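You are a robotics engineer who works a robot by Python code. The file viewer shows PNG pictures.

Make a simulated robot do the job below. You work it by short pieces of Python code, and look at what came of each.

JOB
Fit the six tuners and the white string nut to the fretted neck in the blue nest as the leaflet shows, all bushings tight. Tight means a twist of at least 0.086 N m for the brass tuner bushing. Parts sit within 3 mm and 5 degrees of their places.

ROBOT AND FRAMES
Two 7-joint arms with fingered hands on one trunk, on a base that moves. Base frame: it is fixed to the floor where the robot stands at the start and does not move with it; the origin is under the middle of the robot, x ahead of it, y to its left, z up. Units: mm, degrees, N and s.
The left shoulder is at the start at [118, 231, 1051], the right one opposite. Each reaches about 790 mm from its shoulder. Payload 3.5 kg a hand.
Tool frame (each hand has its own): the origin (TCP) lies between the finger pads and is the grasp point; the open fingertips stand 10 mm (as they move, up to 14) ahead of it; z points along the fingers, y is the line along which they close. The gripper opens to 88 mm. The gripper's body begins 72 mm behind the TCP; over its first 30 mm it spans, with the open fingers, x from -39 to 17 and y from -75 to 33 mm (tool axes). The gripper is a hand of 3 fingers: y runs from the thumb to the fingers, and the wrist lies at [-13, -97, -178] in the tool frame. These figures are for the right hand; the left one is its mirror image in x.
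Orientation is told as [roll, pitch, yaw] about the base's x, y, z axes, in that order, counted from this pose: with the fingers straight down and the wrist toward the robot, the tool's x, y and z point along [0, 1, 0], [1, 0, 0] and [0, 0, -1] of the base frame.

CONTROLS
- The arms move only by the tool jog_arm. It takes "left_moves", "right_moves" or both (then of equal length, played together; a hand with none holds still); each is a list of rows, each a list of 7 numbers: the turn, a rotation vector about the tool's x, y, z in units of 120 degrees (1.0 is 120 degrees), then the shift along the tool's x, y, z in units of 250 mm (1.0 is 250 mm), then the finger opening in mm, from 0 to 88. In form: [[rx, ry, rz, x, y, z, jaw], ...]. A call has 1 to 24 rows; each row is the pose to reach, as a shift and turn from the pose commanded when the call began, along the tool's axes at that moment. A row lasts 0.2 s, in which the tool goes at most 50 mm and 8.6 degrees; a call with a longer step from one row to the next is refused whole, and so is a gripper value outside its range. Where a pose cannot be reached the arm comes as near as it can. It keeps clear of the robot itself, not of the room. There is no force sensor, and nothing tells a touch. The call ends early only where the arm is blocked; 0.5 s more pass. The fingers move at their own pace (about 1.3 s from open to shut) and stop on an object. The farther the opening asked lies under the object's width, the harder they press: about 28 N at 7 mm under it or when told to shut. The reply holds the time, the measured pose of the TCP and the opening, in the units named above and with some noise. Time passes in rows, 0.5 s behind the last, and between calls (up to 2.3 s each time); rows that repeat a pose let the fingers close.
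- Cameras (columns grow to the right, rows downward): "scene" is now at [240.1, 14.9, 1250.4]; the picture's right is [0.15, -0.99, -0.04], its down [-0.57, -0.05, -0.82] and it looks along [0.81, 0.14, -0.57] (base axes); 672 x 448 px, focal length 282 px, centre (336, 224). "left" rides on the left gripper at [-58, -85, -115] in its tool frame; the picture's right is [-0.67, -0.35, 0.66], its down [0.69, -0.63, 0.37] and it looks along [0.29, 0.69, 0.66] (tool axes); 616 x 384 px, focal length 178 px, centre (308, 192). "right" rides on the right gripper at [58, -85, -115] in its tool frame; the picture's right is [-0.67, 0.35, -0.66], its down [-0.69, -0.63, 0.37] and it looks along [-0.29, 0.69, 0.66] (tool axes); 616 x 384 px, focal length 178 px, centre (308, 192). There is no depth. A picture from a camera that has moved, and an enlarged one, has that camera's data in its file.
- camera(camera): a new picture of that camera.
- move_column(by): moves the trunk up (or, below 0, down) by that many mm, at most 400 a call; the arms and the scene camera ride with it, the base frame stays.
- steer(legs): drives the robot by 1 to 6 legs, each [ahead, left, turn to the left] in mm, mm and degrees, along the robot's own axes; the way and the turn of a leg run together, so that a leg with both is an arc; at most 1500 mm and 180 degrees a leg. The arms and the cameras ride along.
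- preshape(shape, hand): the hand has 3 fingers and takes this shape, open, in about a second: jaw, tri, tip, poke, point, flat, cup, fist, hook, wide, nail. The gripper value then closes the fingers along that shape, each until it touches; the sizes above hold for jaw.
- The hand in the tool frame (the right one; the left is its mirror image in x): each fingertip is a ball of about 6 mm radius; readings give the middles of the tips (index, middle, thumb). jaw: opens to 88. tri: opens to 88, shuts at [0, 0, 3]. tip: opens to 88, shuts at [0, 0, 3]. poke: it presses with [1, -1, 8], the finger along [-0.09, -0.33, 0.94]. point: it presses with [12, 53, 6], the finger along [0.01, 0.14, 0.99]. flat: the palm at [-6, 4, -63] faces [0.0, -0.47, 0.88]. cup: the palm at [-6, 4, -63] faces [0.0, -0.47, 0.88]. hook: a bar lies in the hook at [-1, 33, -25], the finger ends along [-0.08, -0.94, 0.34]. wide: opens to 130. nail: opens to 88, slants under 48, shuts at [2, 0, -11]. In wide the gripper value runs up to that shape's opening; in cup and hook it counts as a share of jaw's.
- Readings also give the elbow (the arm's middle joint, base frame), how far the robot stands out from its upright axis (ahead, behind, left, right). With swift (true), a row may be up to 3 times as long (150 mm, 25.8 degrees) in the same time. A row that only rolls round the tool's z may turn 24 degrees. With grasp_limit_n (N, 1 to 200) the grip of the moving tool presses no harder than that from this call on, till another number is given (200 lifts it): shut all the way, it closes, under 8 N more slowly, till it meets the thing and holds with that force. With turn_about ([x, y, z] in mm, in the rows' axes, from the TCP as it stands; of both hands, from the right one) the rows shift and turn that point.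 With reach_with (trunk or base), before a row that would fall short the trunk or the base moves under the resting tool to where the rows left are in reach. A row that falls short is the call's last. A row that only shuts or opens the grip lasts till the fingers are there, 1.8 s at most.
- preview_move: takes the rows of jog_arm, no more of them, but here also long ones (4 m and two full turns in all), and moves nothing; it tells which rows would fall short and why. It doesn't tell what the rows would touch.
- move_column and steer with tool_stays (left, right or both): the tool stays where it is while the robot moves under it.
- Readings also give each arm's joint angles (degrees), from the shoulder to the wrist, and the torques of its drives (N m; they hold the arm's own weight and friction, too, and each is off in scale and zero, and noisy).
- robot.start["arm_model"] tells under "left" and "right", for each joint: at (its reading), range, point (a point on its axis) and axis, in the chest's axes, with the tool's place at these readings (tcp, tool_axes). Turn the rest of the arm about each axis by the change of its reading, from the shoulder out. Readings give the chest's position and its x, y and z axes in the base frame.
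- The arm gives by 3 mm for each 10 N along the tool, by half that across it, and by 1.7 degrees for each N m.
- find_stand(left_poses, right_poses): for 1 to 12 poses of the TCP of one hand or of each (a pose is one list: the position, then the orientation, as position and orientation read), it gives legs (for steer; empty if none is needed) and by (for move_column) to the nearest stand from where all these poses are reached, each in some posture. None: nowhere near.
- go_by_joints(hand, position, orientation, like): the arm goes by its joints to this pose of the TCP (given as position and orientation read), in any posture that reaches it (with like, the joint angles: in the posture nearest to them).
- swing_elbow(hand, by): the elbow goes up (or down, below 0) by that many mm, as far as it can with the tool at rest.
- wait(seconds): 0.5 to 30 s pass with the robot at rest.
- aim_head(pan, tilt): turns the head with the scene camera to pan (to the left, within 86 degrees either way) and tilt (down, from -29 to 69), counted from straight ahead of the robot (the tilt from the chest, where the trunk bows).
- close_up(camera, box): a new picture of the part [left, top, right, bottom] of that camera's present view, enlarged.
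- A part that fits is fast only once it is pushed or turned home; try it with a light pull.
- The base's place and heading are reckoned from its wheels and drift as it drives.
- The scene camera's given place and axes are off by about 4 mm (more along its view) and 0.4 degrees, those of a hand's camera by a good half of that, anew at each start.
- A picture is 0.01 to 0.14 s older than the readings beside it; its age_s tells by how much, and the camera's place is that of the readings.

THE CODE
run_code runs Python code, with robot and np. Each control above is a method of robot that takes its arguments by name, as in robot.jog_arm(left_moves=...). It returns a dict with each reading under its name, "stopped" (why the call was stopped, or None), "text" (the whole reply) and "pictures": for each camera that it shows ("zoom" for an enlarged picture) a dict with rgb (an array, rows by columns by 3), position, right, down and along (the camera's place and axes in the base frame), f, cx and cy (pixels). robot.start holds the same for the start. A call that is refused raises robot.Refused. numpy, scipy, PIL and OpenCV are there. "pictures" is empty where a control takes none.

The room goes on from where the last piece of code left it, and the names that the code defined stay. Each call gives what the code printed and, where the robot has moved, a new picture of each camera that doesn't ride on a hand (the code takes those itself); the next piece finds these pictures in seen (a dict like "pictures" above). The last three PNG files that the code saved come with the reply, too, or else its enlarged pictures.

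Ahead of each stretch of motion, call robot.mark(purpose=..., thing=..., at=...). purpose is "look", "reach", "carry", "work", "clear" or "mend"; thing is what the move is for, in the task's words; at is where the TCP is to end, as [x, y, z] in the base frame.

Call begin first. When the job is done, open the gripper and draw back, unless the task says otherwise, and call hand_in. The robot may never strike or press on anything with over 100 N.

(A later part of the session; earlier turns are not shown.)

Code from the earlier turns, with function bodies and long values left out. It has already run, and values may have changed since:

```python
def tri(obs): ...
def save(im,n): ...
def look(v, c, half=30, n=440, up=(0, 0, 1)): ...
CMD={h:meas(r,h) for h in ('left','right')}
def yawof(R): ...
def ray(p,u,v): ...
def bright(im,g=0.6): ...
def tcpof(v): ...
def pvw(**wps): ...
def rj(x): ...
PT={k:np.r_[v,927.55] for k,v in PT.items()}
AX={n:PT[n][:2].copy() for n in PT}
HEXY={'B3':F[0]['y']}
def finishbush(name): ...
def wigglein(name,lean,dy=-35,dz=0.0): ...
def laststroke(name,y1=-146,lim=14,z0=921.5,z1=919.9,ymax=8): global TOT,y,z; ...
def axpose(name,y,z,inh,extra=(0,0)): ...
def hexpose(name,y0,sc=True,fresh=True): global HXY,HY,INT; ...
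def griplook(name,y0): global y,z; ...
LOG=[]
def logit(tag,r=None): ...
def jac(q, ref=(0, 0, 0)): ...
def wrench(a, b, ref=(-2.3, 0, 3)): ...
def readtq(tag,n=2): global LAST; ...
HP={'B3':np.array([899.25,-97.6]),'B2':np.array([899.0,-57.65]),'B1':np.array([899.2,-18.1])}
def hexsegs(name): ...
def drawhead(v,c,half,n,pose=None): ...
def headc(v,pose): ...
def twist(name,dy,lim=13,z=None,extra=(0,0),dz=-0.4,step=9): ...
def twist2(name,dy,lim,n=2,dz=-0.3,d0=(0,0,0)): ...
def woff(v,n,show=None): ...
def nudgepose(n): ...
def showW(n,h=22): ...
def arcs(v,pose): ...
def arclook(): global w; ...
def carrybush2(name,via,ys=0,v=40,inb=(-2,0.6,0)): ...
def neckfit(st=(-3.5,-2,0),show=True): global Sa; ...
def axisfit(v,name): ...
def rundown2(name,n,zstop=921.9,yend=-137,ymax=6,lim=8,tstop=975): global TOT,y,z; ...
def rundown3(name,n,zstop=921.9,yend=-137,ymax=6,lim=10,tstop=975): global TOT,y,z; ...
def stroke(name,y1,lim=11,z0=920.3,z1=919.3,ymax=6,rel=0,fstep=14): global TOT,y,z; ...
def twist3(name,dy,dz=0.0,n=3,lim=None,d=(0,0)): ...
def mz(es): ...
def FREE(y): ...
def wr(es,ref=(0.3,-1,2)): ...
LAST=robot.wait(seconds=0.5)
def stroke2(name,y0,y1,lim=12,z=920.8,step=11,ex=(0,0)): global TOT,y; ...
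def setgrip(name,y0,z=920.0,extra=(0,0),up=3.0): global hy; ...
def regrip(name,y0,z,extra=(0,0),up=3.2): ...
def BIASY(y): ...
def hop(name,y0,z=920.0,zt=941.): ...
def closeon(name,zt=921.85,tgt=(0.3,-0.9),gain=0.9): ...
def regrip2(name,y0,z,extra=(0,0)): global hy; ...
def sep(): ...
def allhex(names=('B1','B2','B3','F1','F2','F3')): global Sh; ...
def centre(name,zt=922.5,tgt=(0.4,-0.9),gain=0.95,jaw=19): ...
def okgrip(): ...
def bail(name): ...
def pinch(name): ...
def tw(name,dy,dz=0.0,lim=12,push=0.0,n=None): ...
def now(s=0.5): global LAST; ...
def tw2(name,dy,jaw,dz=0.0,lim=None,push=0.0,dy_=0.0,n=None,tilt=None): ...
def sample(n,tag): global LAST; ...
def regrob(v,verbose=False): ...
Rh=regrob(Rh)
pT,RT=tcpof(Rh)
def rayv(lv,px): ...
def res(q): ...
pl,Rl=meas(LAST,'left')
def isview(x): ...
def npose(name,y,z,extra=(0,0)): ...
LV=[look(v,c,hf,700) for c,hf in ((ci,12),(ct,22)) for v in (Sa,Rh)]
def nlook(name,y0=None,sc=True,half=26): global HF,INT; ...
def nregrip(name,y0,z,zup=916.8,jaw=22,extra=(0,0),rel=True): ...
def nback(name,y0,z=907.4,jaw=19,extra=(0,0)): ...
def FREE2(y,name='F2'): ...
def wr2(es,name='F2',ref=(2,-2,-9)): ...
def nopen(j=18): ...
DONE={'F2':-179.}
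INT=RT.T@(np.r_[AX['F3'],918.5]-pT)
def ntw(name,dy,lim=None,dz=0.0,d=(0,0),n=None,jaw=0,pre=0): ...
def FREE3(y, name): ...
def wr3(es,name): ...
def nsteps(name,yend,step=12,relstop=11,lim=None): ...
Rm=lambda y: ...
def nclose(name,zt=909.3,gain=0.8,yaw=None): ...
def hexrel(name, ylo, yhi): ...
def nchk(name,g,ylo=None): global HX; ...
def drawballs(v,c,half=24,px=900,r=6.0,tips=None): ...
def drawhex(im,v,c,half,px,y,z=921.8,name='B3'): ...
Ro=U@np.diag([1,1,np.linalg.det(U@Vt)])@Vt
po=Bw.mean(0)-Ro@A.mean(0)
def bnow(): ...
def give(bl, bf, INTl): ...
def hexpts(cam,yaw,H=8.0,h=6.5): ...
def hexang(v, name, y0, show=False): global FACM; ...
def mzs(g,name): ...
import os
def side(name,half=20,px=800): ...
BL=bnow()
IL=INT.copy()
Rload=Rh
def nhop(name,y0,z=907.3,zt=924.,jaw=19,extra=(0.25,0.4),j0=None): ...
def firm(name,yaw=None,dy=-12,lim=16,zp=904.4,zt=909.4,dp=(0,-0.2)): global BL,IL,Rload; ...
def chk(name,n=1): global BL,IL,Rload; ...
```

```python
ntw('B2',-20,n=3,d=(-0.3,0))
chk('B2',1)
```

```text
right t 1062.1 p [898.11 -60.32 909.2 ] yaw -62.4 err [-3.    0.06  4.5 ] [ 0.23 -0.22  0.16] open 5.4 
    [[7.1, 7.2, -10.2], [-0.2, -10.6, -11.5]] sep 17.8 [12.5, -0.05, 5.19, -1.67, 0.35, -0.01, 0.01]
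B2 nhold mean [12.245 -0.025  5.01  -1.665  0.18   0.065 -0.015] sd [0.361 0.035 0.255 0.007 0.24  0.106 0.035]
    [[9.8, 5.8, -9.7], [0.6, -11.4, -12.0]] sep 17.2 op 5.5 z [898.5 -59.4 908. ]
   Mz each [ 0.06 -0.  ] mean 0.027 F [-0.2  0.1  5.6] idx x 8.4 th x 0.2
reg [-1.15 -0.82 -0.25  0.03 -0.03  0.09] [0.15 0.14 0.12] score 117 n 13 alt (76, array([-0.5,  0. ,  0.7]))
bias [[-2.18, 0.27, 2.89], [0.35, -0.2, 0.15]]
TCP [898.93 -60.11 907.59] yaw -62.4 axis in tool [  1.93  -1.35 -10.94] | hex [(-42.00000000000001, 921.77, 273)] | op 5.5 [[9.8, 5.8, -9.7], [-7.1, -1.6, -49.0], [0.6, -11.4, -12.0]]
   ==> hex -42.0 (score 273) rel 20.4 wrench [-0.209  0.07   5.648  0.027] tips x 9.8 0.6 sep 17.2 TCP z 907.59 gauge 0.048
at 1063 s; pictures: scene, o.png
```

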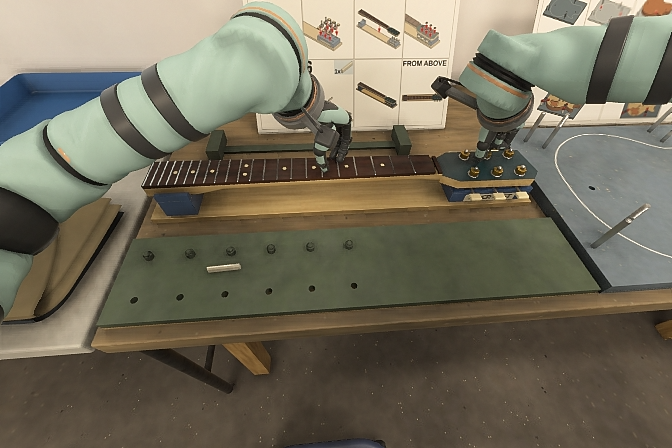

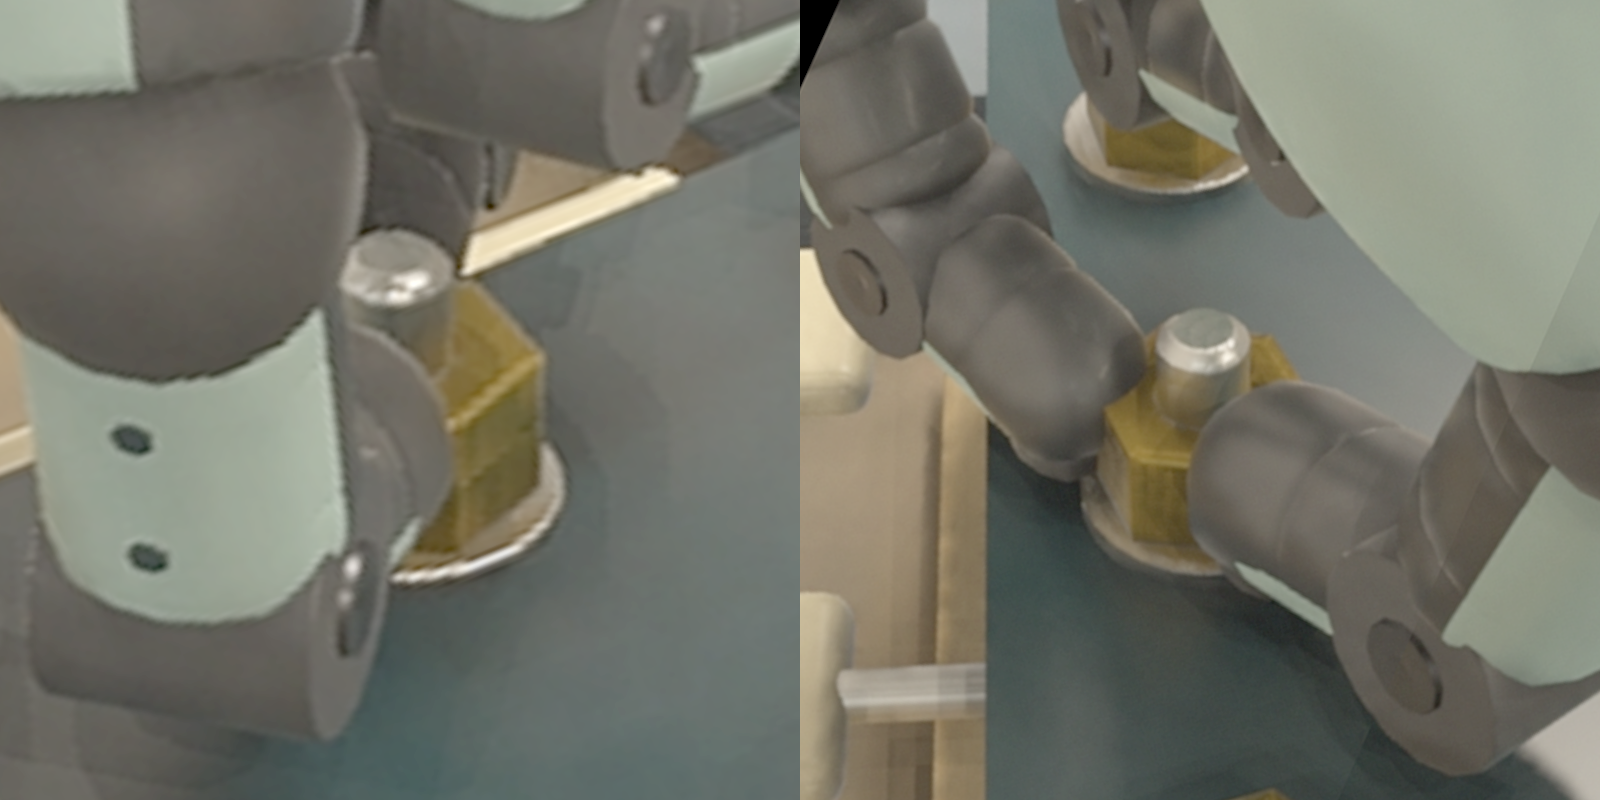

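```python
nopen(20);logit('B2 nopen');nlook('B2',-42,sc=False);print(hexang(Rh,'B2',-42))
```

```text
right t 1064.4 p [899.84 -59.27 906.4 ] yaw -62.5 err [-1.26  1.11  1.7 ] [ 0.23 -0.22  0.06] open 20.1 
[[2.1, 15.9, -9.7], [-7.3, -2.8, -40.2], [1.7, -17.1, -11.1]]
moved during pictures [ 0.08 -0.39 -0.1 ]
reg [-1.15 -1.02  0.04 -0.01  0.03  0.04] [0.15 0.14 0.12] score 114 n 12 alt (78, array([-0.5, -0.4,  0.7]))
bias [[-1.94, -0.12, 1.6], [0.21, -0.19, 0.1]]
TCP [899.17 -60.5  906.3 ] yaw -62.4 axis in tool [  1.89  -1.74 -12.25] | hex [(-35.0, 921.96, 682)] | op 20.1 [[2.1, 15.9, -9.7], [-7.3, -2.8, -40.2], [1.7, -17.1, -11.1]]
[(-35.0, 682), (-35.0, 682)]
at 1068 s; pictures: scene, o.png
```

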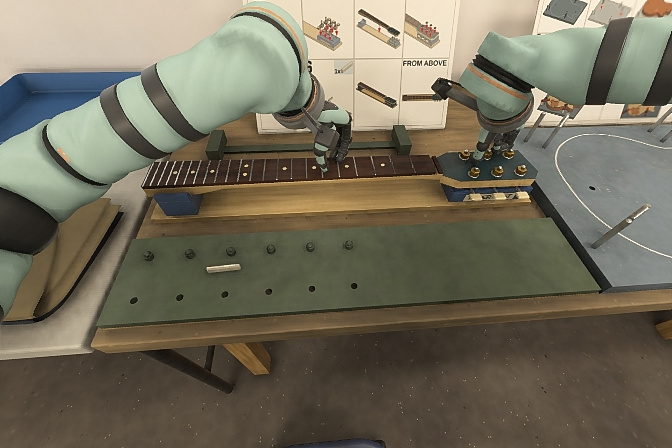

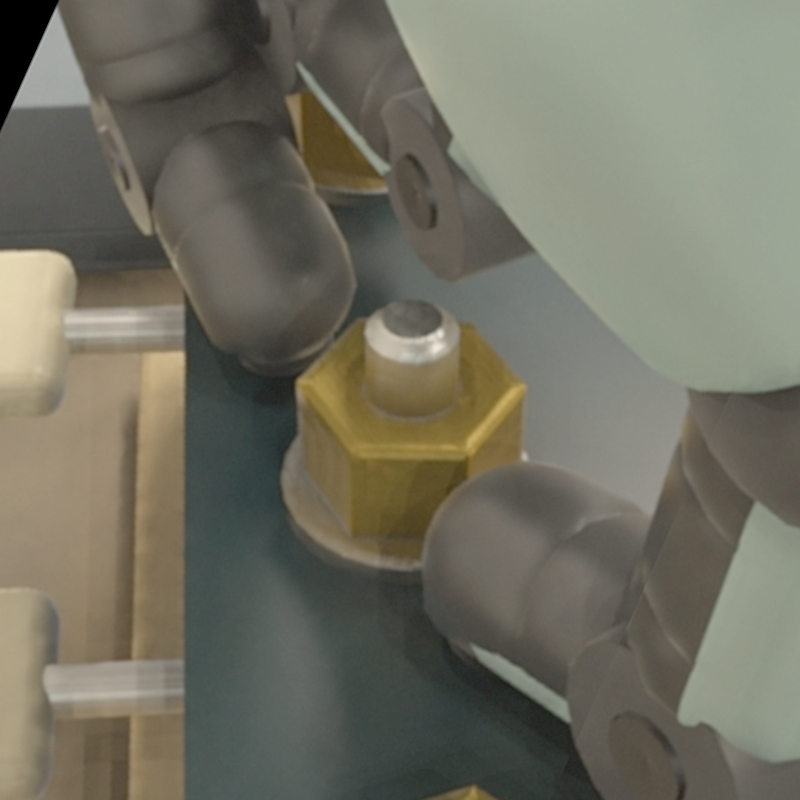

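```python
HEXY['B2']=-95.;hexsegs('B2')
p0,R0=CMD['right']
for y in (20,25):
    pe,Re=npose('B2',y,908.);print(y,pvw(right=[(np.r_[p0[:2],917],R0,19),(npose('B2',-20,917)[0],npose('B2',-20,917)[1],19),(pe,Re,19)]))
print([(e['tag'],round(yawof(e['R'])),e['q'][6]) for e in LOG if e['tag'] in('B3 nfree','B2 nfree','F2 nfree','F3 nfree')][-12:])
```

```text
20 (11, 'every row is in reach')
25 (12, 'right hand would fall short: row 12 (row 12: joint 7 at its end (1 is at the shoulder); short by 1.0 mm and 5.0 degrees; another posture of the arm reaches the last pose; with reach_with the robot looks for a place from which the rows are in reach)')
[('F2 nfree', 6, -143.2), ('F3 nfree', -16, -124.9), ('F3 nfree', -36, -109.7), ('F3 nfree', -44, -104.6), ('B3 nfree', 12, -166.7), ('B3 nfree', -26, -118.0), ('B3 nfree', -29, -116.1), ('B3 nfree', -30, -115.5), ('B3 nfree', -40, -108.2), ('B3 nfree', 10, -163.9), ('F3 nfree', 16, -169.7), ('B2 nfree', -24, -115.5)]
at 1071 s; pictures: scene
```

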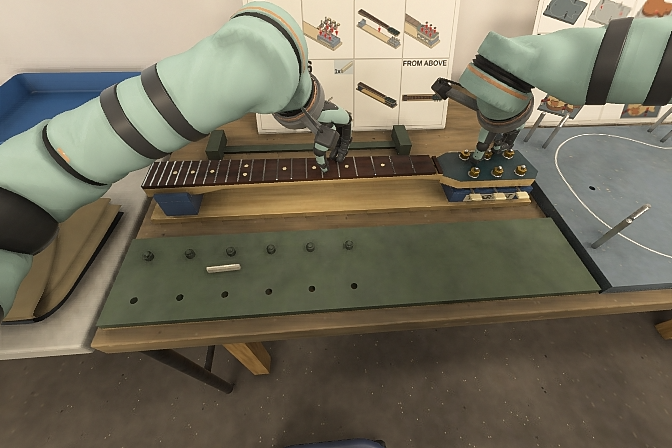

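```python
nback('B2',-34.5,z=907.9,extra=(0.6,0.2))
nlook('B2',-35)
```

```text
right t 1072.1 p [900.28 -61.02 909.7 ] yaw -34.4 err [-1.48 -0.36  1.8 ] [0.03 0.22 0.15] open 19.3 
[13.23, 0.75, 6.99, -2.15, -0.44, -0.18, 0.01]
reg [ 0.29 -0.37 -0.53 -0.12  0.09  0.09] [0.15 0.11 0.12] score 122 n 15 alt None
bias [[-0.57, -0.2, 0.83], [-0.09, 0.31, 0.24]]
TCP [901.2  -60.86 908.73] yaw -34.3 axis in tool [ 1.74 -2.6  -9.86] | hex [(-51.5, 920.76, 80), (-36.0, 922.09, 587)] | op 19.3 [[2.4, 14.9, -10.1], [-7.3, -2.8, -40.2], [1.9, -15.3, -11.9]]
at 1072 s; pictures: scene, o.png
```

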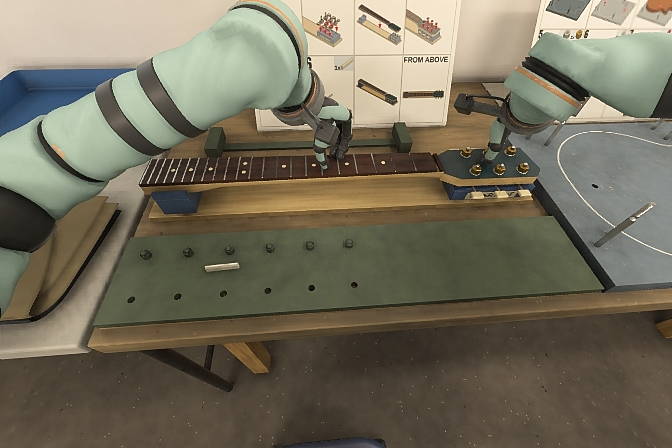

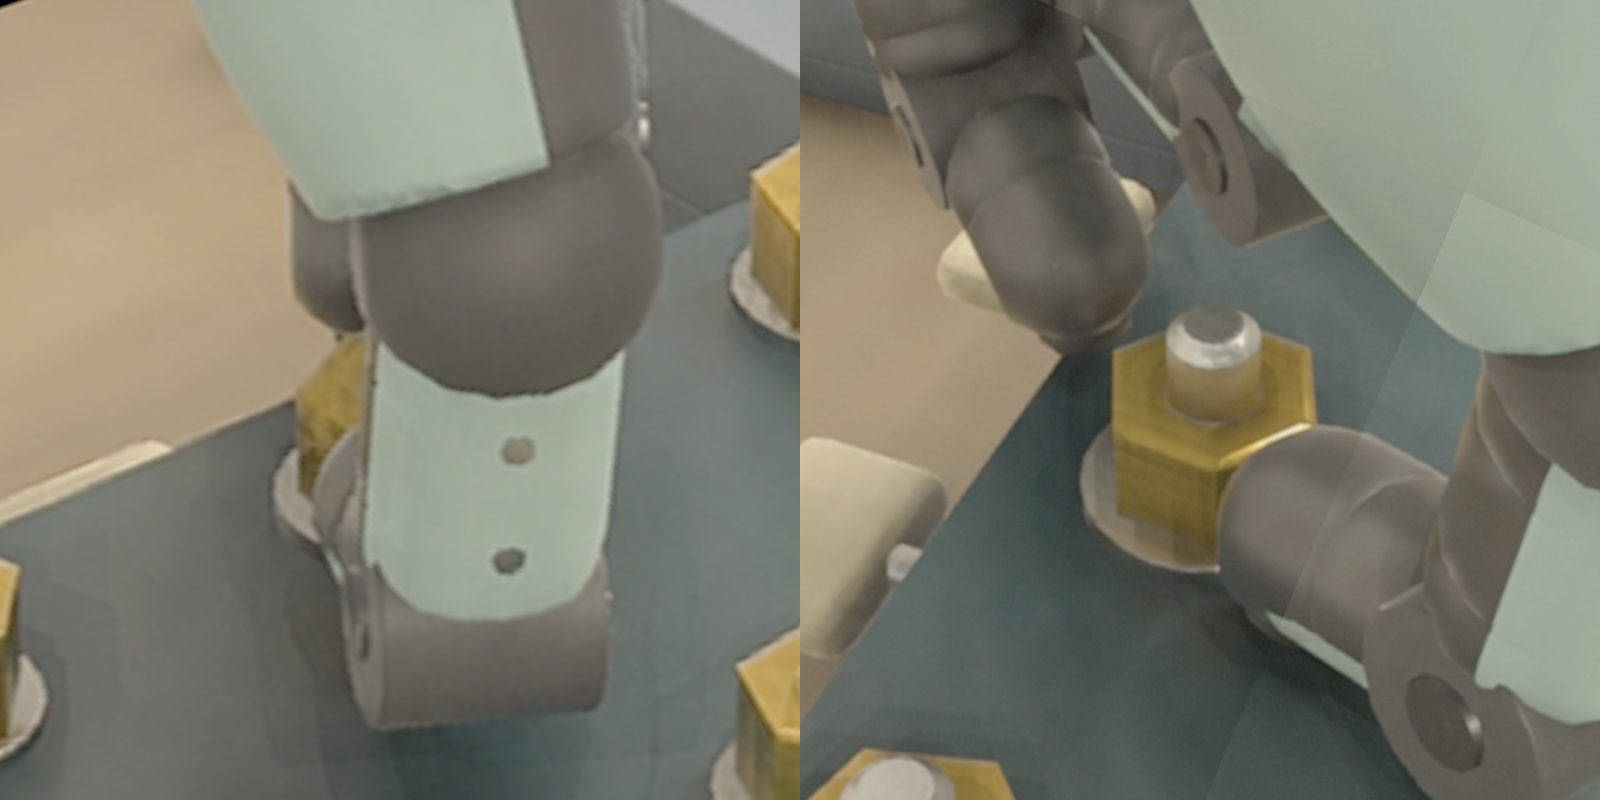

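```python
def useaxis(name):
    global INT
    xy=HF[-1]['xy'];INT=RT.T@(np.r_[xy,918.5]-pT);print('axis',xy.round(2),'in tool',INT.round(2))
useaxis('B2');inh=np.array([2.1,-1.9])
firm('B2',dy=-13,lim=15,zp=904.9,zt=910.1,dp=(0,-0.2))
```

```text
axis [899.08 -58.04] in tool [ 1.1  -3.03 -9.87]
right t 1073.6 p [898.46 -61.07 908.6 ] yaw -34.5 err [-2.11 -0.26 -0.36] [ 0.09  0.3  -0.05] open 8.5 
   closed [[2.9, 9.2, -10.1], [-6.8, -3.4, -43.8], [2.0, -12.5, -12.2]] sep 21.7 OK
right t 1074.4 p [898.83 -60.89 909.1 ] yaw -35.6 err [-1.53 -0.2   4.2 ] [ 0.14  0.02 -0.05] open 8.5 
    [[2.9, 9.2, -10.1], [2.0, -12.5, -12.2]] sep 21.7 [9.6, -1.12, 4.66, -0.01, 0.46, 0.06, 0.01]
right t 1075.4 p [897.42 -60.96 908.  ] yaw -48.1 err [-2.47 -0.37  3.1 ] [ 0.07 -0.07  0.45] open 8.1 
    [[4.8, 8.8, -10.6], [1.0, -12.5, -12.2]] sep 21.3 [10.99, -0.93, 5.36, -0.66, 0.63, 0.18, 0.0]
B2 nhold mean [11.41  -0.51   5.265 -0.62   0.595  0.175 -0.02 ] sd [0.594 0.594 0.134 0.057 0.049 0.007 0.028]
    [[4.8, 8.8, -10.6], [1.0, -12.5, -12.2]] sep 21.3 op 8.1 z [897.2 -61.  908. ]
   Mz each [0.1  0.05] mean 0.073 F [-0.6 -2.8  5.5] idx x 4.8 th x 1.0
reg [-0.03 -0.51 -0.39 -0.05 -0.01  0.06] [0.15 0.13 0.11] score 110 n 15 alt None
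bias [[-1.52, -0.98, 2.85], [0.15, -0.09, 0.42]]
TCP [898.37 -61.57 907.75] yaw -48.1 axis in tool [  3.65  -1.52 -10.79] | hex [(-45.0, 921.8, 340)] | op 8.1 [[4.8, 8.8, -10.6], [-6.6, -1.8, -49.1], [1.0, -12.5, -12.2]]
   ==> hex -44.5 (score 338) rel 3.6 wrench [-0.567 -2.84   5.516  0.073] tips x 4.8 1.0 sep 21.3 TCP z 907.75 gauge 0.035
at 1076 s; pictures: scene, o.png
```

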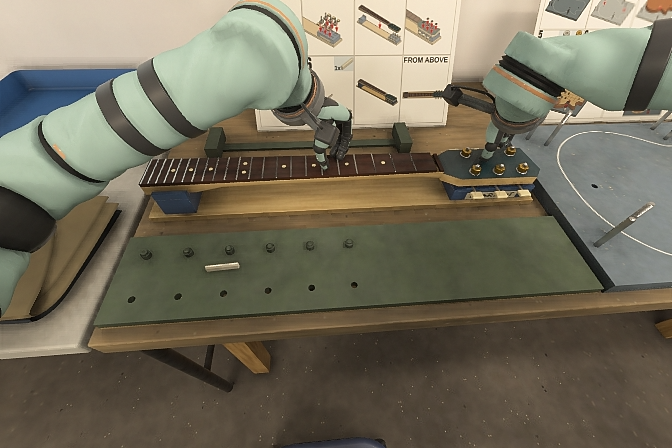

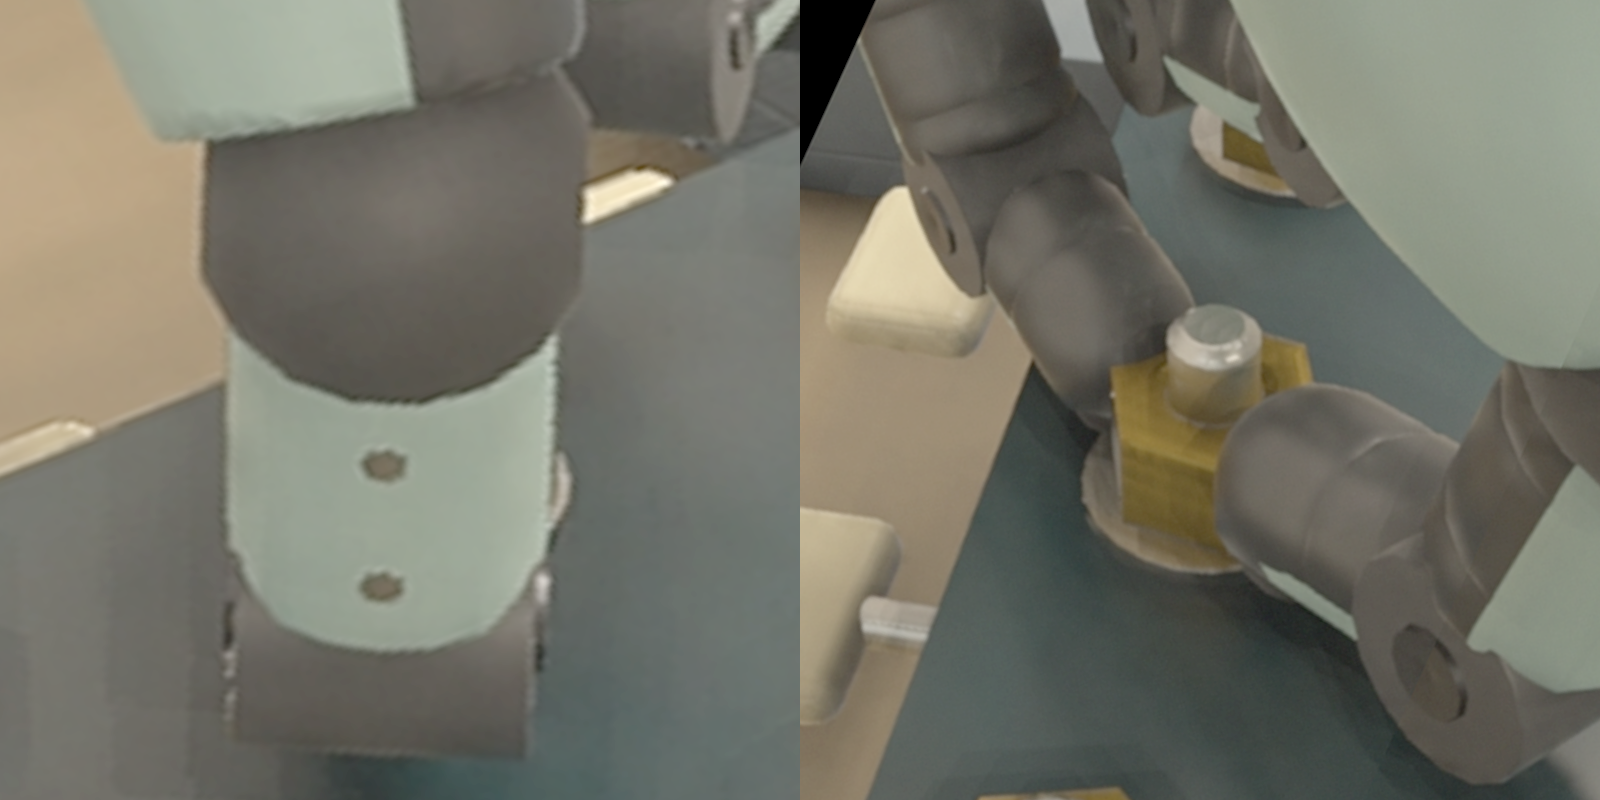

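```python
ntw('B2',-9,n=2)
chk('B2',1)
```

```text
right t 1076.8 p [896.91 -60.96 908.1 ] yaw -57.0 err [-2.67 -0.53  3.2 ] [-0.03 -0.14  0.55] open 8.0 
    [[4.8, 8.8, -10.6], [1.0, -12.5, -12.2]] sep 21.3 [12.37, 0.07, 5.14, -2.03, 0.05, 0.09, 0.02]
B2 nhold mean [12.54   0.08   4.99  -1.91   0.005 -0.005  0.03 ] sd [0.24  0.014 0.212 0.17  0.064 0.134 0.014]
    [[4.8, 8.8, -10.6], [2.0, -11.8, -12.4]] sep 20.6 op 8.0 z [896.9 -61.  908.1]
   Mz each [0.06 0.05] mean 0.054 F [0.3 0.4 5. ] idx x 4.8 th x 1.5
reg [-0.37 -0.86 -0.05 -0.02 -0.    0.05] [0.15 0.13 0.1 ] score 122 n 15 alt None
bias [[-1.8, -1.1, 2.88], [-0.05, -0.14, 0.31]]
TCP [897.78 -61.53 907.78] yaw -57.2 axis in tool [  3.77  -1.68 -10.78] | hex [(-54.5, 921.84, 307)] | op 8.0 [[4.8, 8.8, -10.6], [-6.6, -1.8, -49.1], [2.0, -11.8, -12.4]]
   ==> hex -53.5 (score 302) rel 3.7 wrench [0.285 0.43  5.019 0.054] tips x 4.8 2.0 sep 20.6 TCP z 907.78 gauge -0.010
at 1077 s; pictures: scene, o.png
```

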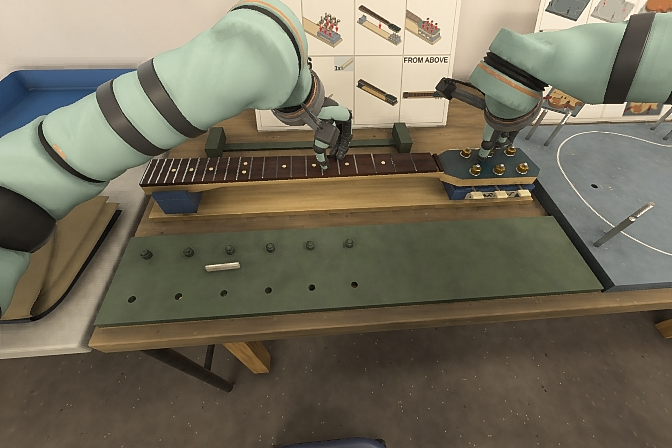

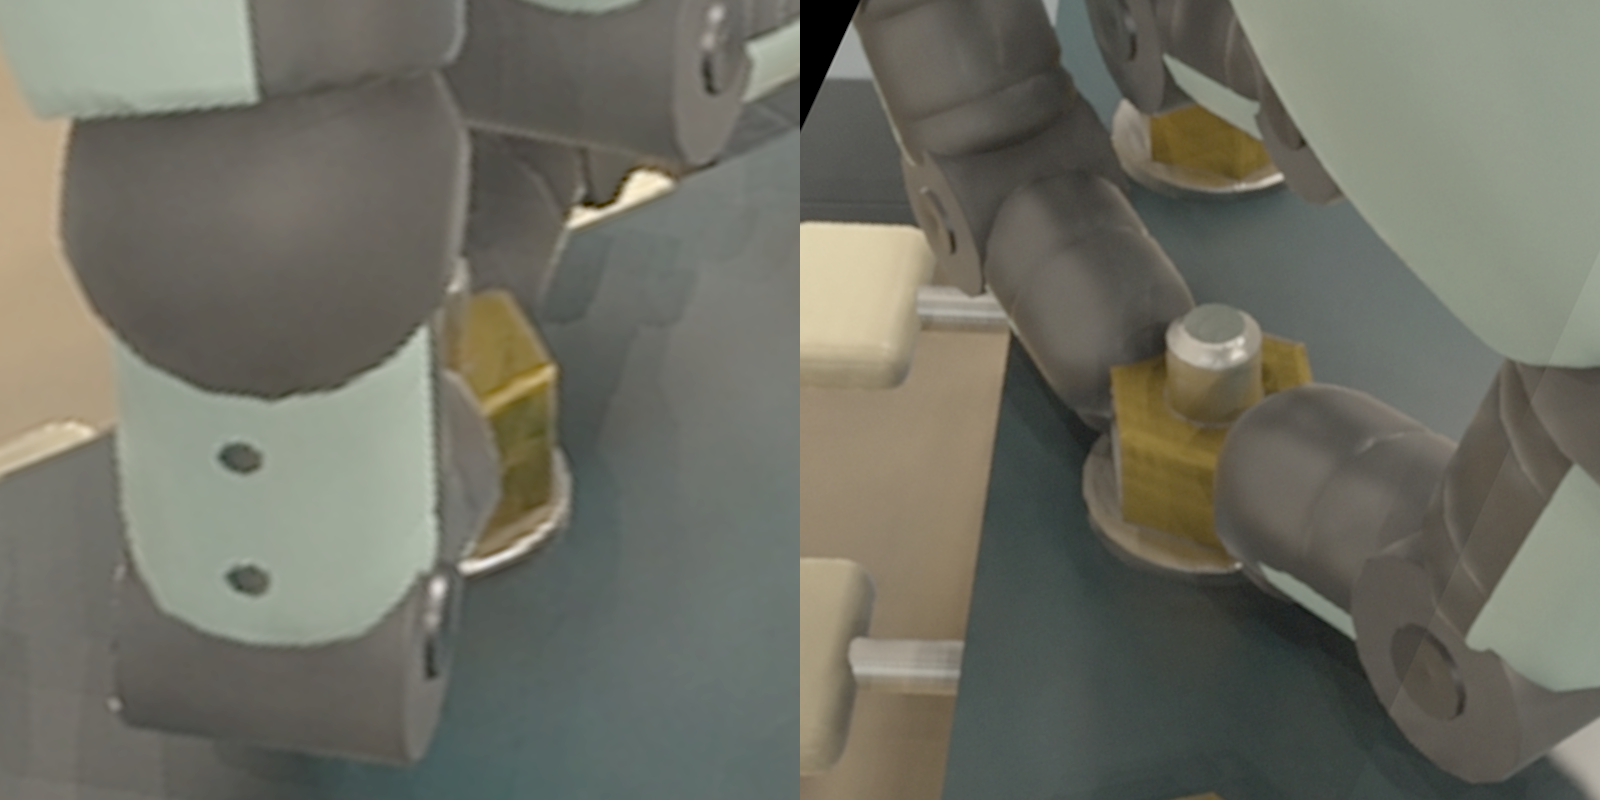

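```python
ntw('B2',-8,n=1)
m,r=chk('B2',1);os.replace('o.png','o2.png')
nopen(19);logit('B2 nopen');nlook('B2',-60,sc=False);give(BL,bnow(),IL);print(hexang(Rh,'B2',-60),HF[-1]['xy'])
```

```text
right t 1077.8 p [896.5  -60.42 907.6 ] yaw -65.0 err [-2.81 -0.13  2.7 ] [ 0.13 -0.05  0.55] open 8.0 
    [[4.8, 8.8, -10.6], [2.0, -11.8, -12.4]] sep 20.6 [13.25, 0.37, 4.84, -1.8, 0.04, -0.41, 0.06]
B2 nhold mean [13.265  0.235  4.78  -1.775  0.025 -0.32   0.045] sd [0.021 0.191 0.085 0.035 0.021 0.127 0.021]
    [[4.8, 8.8, -10.6], [2.0, -11.8, -12.4]] sep 20.6 op 8.0 z [896.4 -60.4 907.6]
   Mz each [0.03 0.02] mean 0.029 F [2.2 0.1 6.4] idx x 4.8 th x 2.0
reg [-0.2  -1.35 -0.39 -0.03 -0.02  0.05] [0.15 0.14 0.12] score 103 n 15 alt None
bias [[-2.35, -1.29, 2.57], [0.24, -0.12, 0.4]]
TCP [896.96 -61.58 907.47] yaw -65.1 axis in tool [  4.23  -1.92 -11.08] | hex [(-62.0, 922.04, 320)] | op 8.0 [[4.8, 8.8, -10.6], [-6.6, -1.8, -49.1], [2.0, -11.8, -12.4]]
   ==> hex -65.0 (score 322) rel 0.1 wrench [2.201 0.095 6.378 0.028] tips x 4.8 2.0 sep 20.6 TCP z 907.47 gauge -0.022
right t 1079.6 p [897.75 -61.1  906.8 ] yaw -65.2 err [-1.56 -0.81  1.9 ] [ 0.22 -0.01  0.25] open 20.1 
[[2.3, 15.7, -9.8], [-7.0, -3.3, -41.8], [2.0, -15.9, -12.0]]
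moved during pictures [-0.14  0.18  0.3 ]
reg [-0.29 -0.71  0.24 -0.03 -0.01 -0.  ] [0.15 0.14 0.13] score 103 n 1 alt (102, array([-0.6, -1. , -0.2]))
bias [[-1.81, -0.74, 1.56], [0.19, -0.02, 0.25]]
TCP [897.5  -61.03 906.46] yaw -65.3 axis in tool [  3.48  -1.63 -12.09] | hex [(-60.5, 921.93, 592)] | op 20.1 [[2.3, 15.7, -9.8], [-7.0, -3.3, -41.8], [2.0, -15.9, -12.0]]
   give: F [ 4.8 -2.   3.3] M tcp 0.091  M axis 0.090
[(-60.5, 592), (-60.5, 592)] [899.01531821 -57.84009322]
at 1083 s; pictures: scene, o2.png, o.png
```

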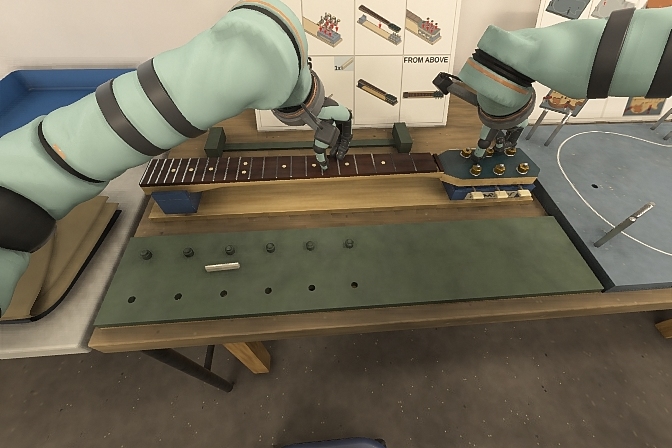

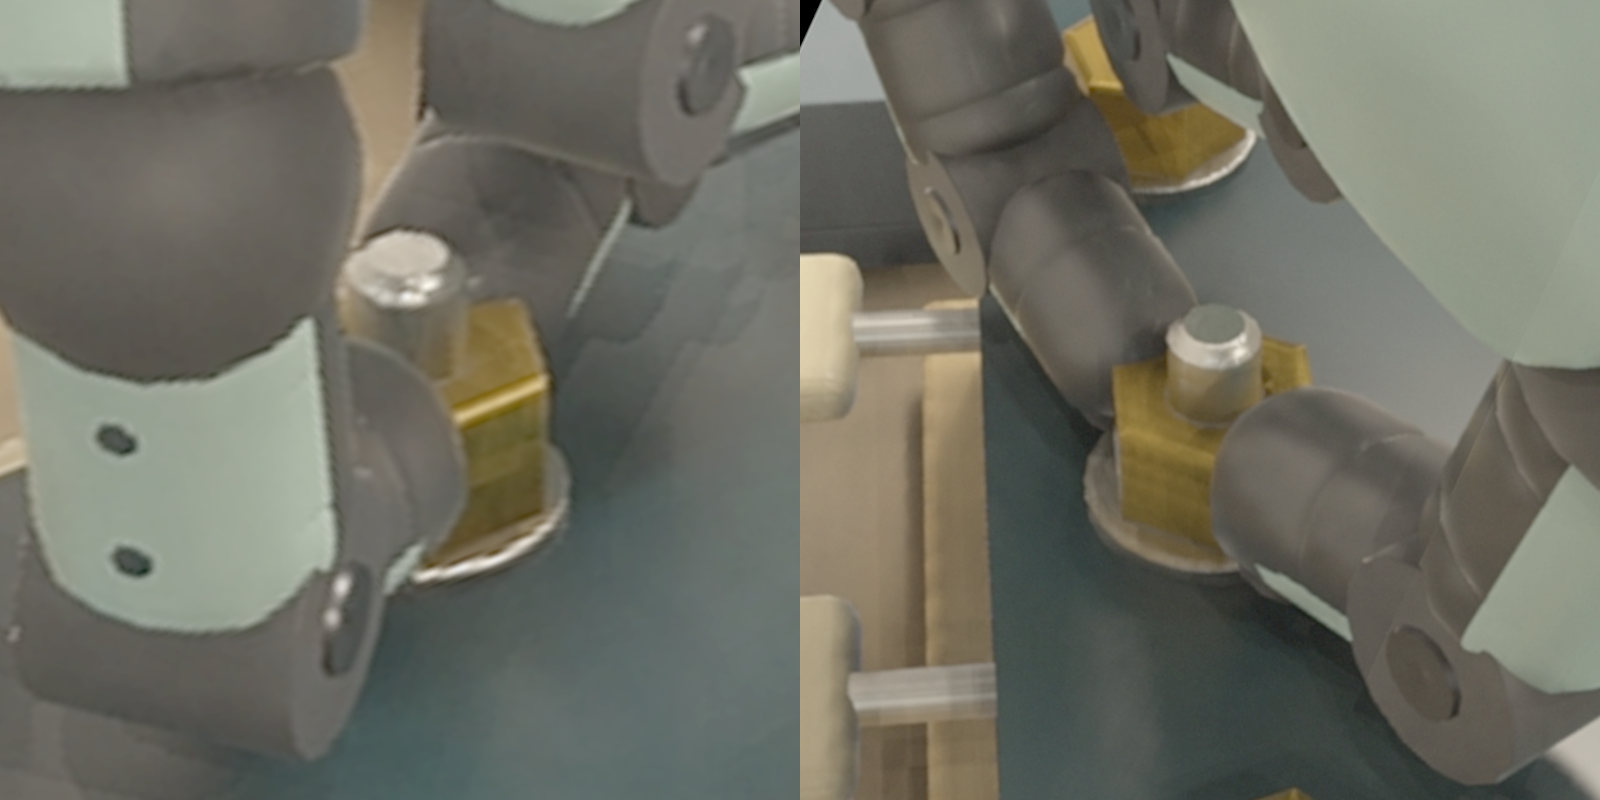

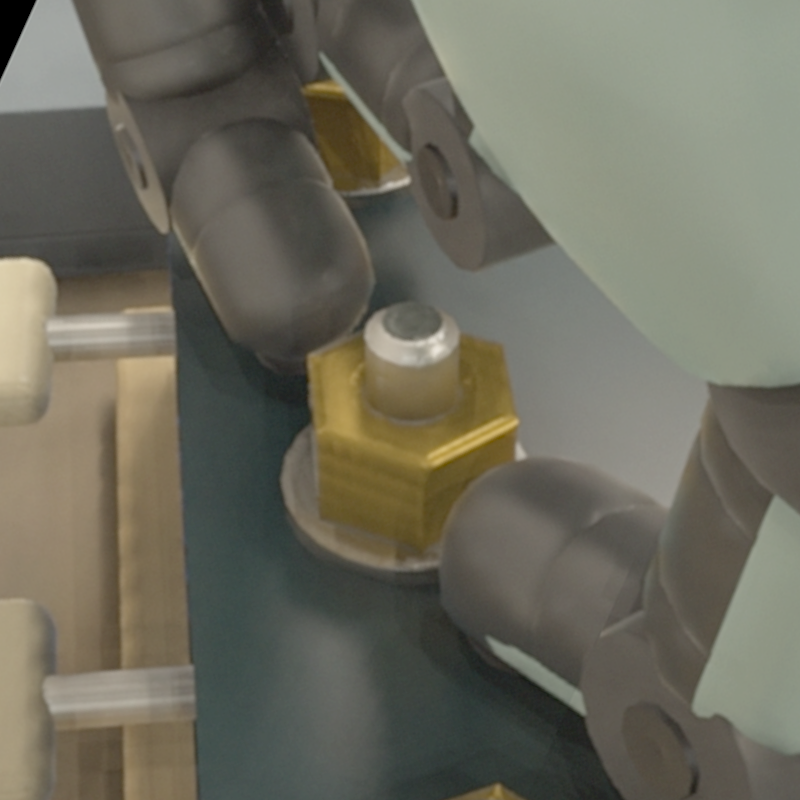

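```python
HEXY['B2']=-120.5;AX['B2']=np.array([899.15,-57.9]);HP['B2']=AX['B2'].copy();hexsegs('B2')
X,e=tri([(LV[2],318,297),(LV[3],395,370)]);print('pin (open 26)',((X-po)@Ro).round(1),e)
# present hand picture: pin on the plane x=9.5
lv=look(Rh,np.r_[PT['B2'][:2],921],26,800)
def onx2(lv,px,x,p,R):
    o=R.T@(lv['position']-p);d=R.T@ray(lv,*px);return o+d*(x-o[0])/d[0]
print('pin now',onx2(lv,(660,752),9.7,pT,RT).round(1),LAST['right_fingertips'][2])
pl,Rl=tcpof(Rload);lv=look(Rload,np.r_[PT['B2'][:2],921],26,800);print('pin closed',onx2(lv,(622,672),9.7,pl,Rl).round(1))
lv=look(Rh,pT+RT@np.array([2,-32,-15.]),22,800);save(bright(lv['rgb'],0.5),'o.png')
```

```text
pin (open 26) [  6.4 -38.5 -18.3] [0.1, 0.1]
Traceback (most recent call last):
  File "code461", line 7, in <module>
    print('pin now',onx2(lv,(660,752),9.7,pT,RT).round(1),LAST['right_fingertips'][2])
                    ~~~~^^^^^^^^^^^^^^^^^^^^^^^^
  File "code461", line 6, in onx2
    o=R.T@(lv['position']-p);d=R.T@ray(lv,*px);return o+d*(x-o[0])/d[0]
                               ~~~^~~~~~~~~~~~
ValueError: matmul: Input operand 1 has a mismatch in its core dimension 0, with gufunc signature (n?,k),(k,m?)->(n?,m?) (size 2 is different from 3)
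at 1083 s; pictures: none, as the robot has not moved
```

```python
def onx2(lv,px,x,p,R):
    d=lv['along']+lv['right']*(px[0]-lv['cx'])/lv['f']+lv['down']*(px[1]-lv['cy'])/lv['f']
    o=R.T@(lv['position']-p);d=R.T@d;return o+d*(x-o[0])/d[0]
lv=look(Rh,np.r_[PT['B2'][:2],921],26,800)
for x in (7,9): print('pin now',onx2(lv,(660,752),x,pT,RT).round(1),LAST['right_fingertips'][2])
pl,Rl=tcpof(Rload);lv=look(Rload,np.r_[PT['B2'][:2],921],26,800)
for x in (7,9): print('pin closed',onx2(lv,(622,672),x,pl,Rl).round(1))
lv=look(Rh,pT+RT@np.array([2,-32,-15.]),22,800);save(bright(lv['rgb'],0.5),'o.png')
```

```text
pin now [  7.  -35.  -17.7] [2.0, -15.9, -12.0]
pin now [  9.  -37.2 -21.5] [2.0, -15.9, -12.0]
pin closed [  7.  -30.7 -18.4]
pin closed [  9.  -33.  -22.2]
at 1083 s; pictures: o.png
```

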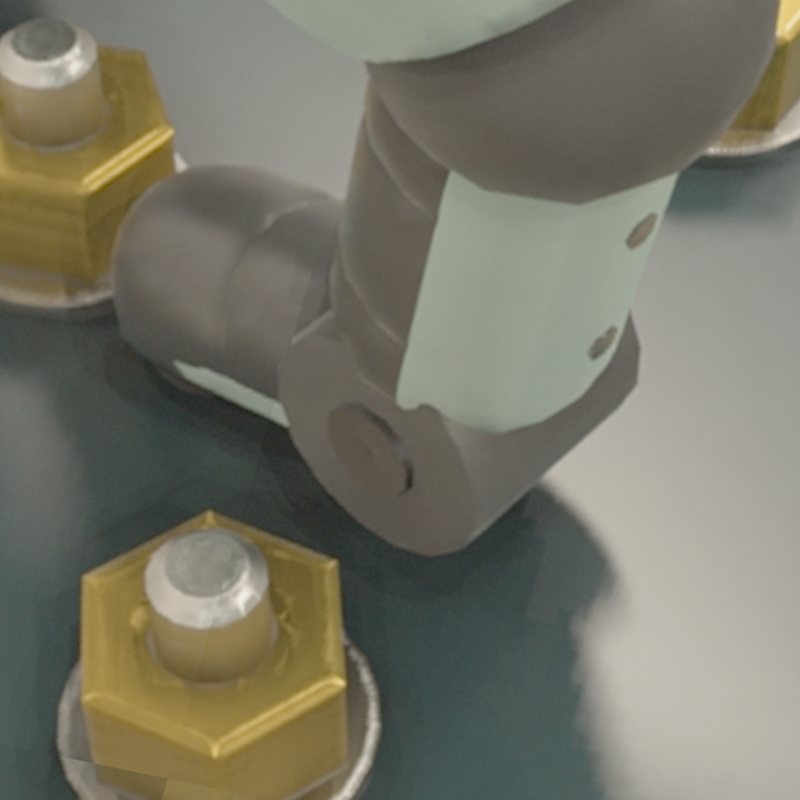

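```python
inh=np.array([2.8,-1.9])
nregrip('B2',-1.0,908.2,zup=916.3,jaw=17,extra=(0.4,0.1))
nlook('B2',0);useaxis('B2')
```

```text
right t 1085.4 p [898.69 -61.23 910.5 ] yaw -1.1 err [-3.47 -0.3   2.3 ] [-0.1   0.1  -0.05] open 15.6 
[10.66, -1.04, 5.32, -1.15, -0.01, 0.14, -0.02]
reg [ 0.79 -0.02  0.32 -0.09  0.12  0.02] [0.1  0.14 0.13] score 158 n 14 alt (39, array([-1. ,  0.5,  1. ]))
bias [[-2.15, 0.01, 2.66], [-0.19, 0.23, -0.03]]
TCP [900.01 -60.92 910.86] yaw -1.0 axis in tool [ 2.98 -0.68 -7.68] | hex [(-0.5, 921.61, 417), (0.0, 921.83, 590)] | op 15.6 [[1.8, 14.1, -11.1], [-7.4, -2.8, -39.1], [2.0, -15.8, -11.6]]
axis [899.45 -57.87] in tool [ 3.01 -0.37 -7.67]
at 1085 s; pictures: scene, o.png
```

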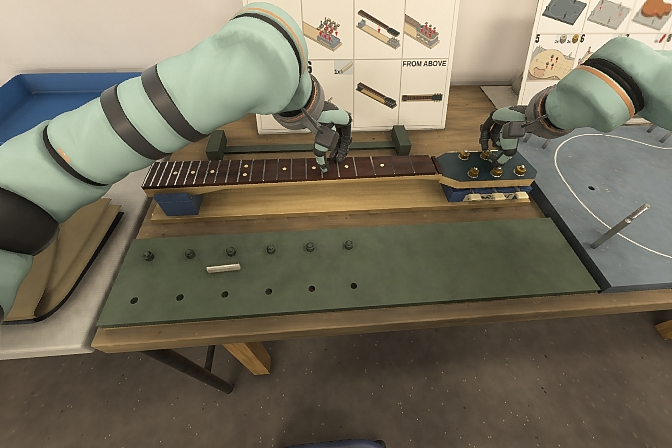

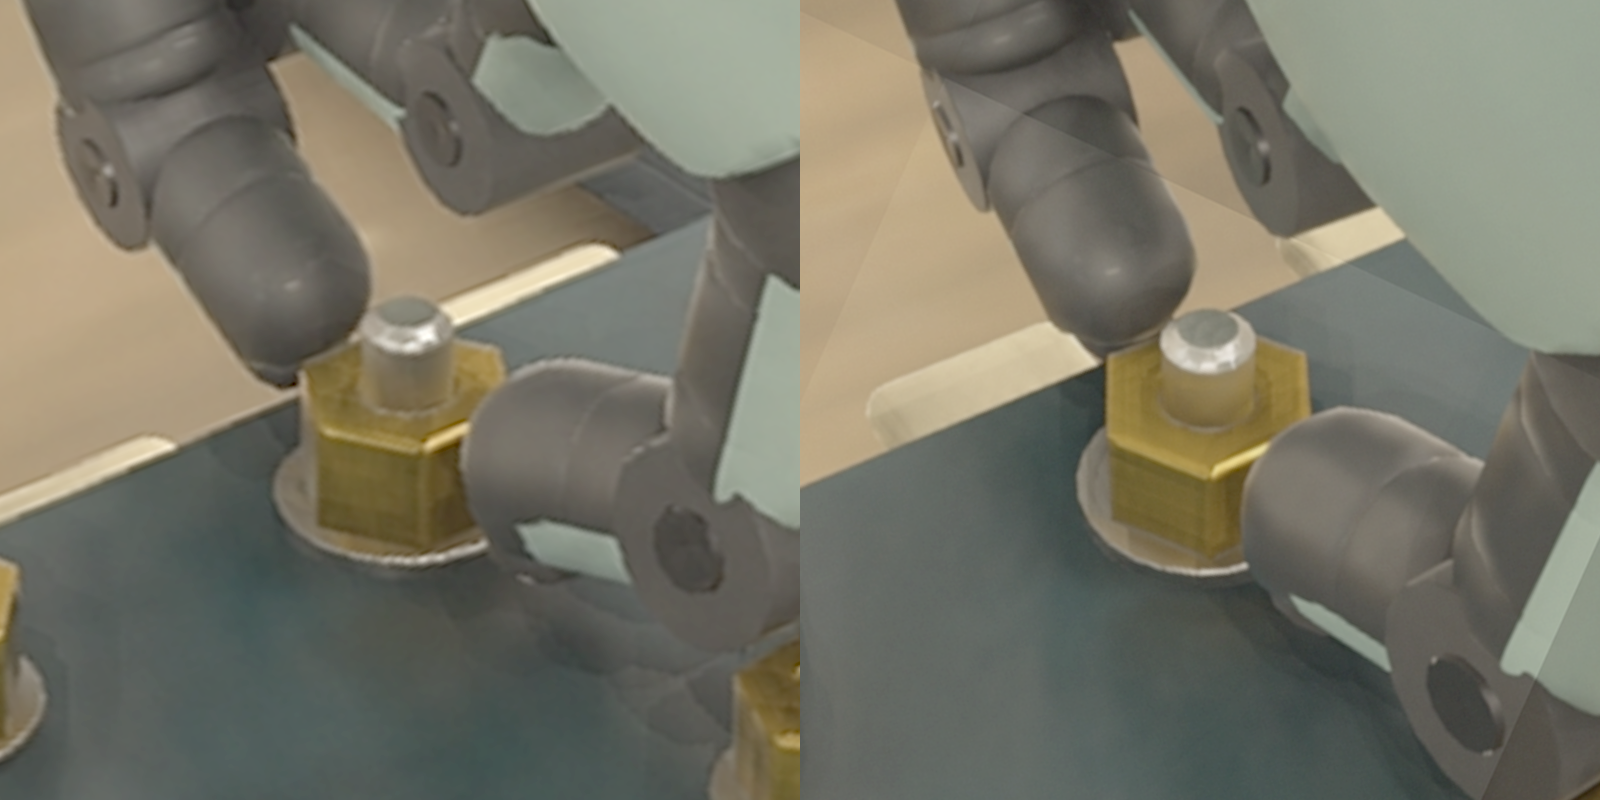

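```python
LOG[-1]['tag']='B2 near'
firm('B2',dy=-14,lim=15,zp=904.8,zt=910.0,dp=(0,0))
```

```text
right t 1086.6 p [901.05 -60.26 908.  ] yaw -1.2 err [-2.33  0.51  0.44] [-0.1   0.1  -0.15] open 7.2 
   closed [[3.2, 7.9, -9.7], [-7.4, -2.9, -43.3], [2.2, -11.7, -11.2]] sep 19.6 OK
right t 1087.3 p [901.26 -61.35 909.  ] yaw -1.9 err [-2.09 -0.54  4.2 ] [0.   0.1  0.15] open 8.4 
    [[3.2, 7.3, -11.3], [2.2, -11.7, -11.2]] sep 19.0 [7.91, -1.47, 3.77, 0.13, 0.5, 0.23, -0.07]
right t 1088.5 p [900.77 -60.93 909.4 ] yaw -15.5 err [-2.    0.13  4.6 ] [ 0.33 -0.3   0.46] open 6.4 
    [[1.7, 7.8, -10.5], [1.2, -11.7, -11.1]] sep 19.5 [9.07, -0.06, 3.77, -1.09, 0.25, 0.47, 0.05]
B2 nhold mean [ 9.13  -0.145  3.72  -1.17   0.22   0.475  0.05 ] sd [0.085 0.12  0.071 0.113 0.042 0.007 0.   ]
    [[3.0, 8.3, -9.9], [1.2, -11.7, -11.1]] sep 20.0 op 6.2 z [900.8 -61.  909.4]
   Mz each [0.17 0.17] mean 0.172 F [-1.3 -0.6  7.6] idx x 2.4 th x 1.2
reg [ 0.73 -0.1   0.12 -0.09  0.1  -0.01] [0.12 0.12 0.13] score 151 n 15 alt None
bias [[-1.25, 0.56, 4.19], [0.24, -0.2, 0.46]]
TCP [901.52 -60.5  908.99] yaw -15.6 axis in tool [ 1.92 -2.63 -9.6 ] | hex [(-5.4999999999999964, 921.46, 345)] | op 6.2 [[3.0, 8.3, -9.9], [-6.6, -1.9, -49.0], [1.2, -11.7, -11.1]]
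   ==> hex -5.5 (score 345) rel 10.1 wrench [-1.269 -0.604  7.56   0.173] tips x 3.0 1.2 sep 20.0 TCP z 908.99 gauge 0.032
at 1089 s; pictures: scene, o.png
```

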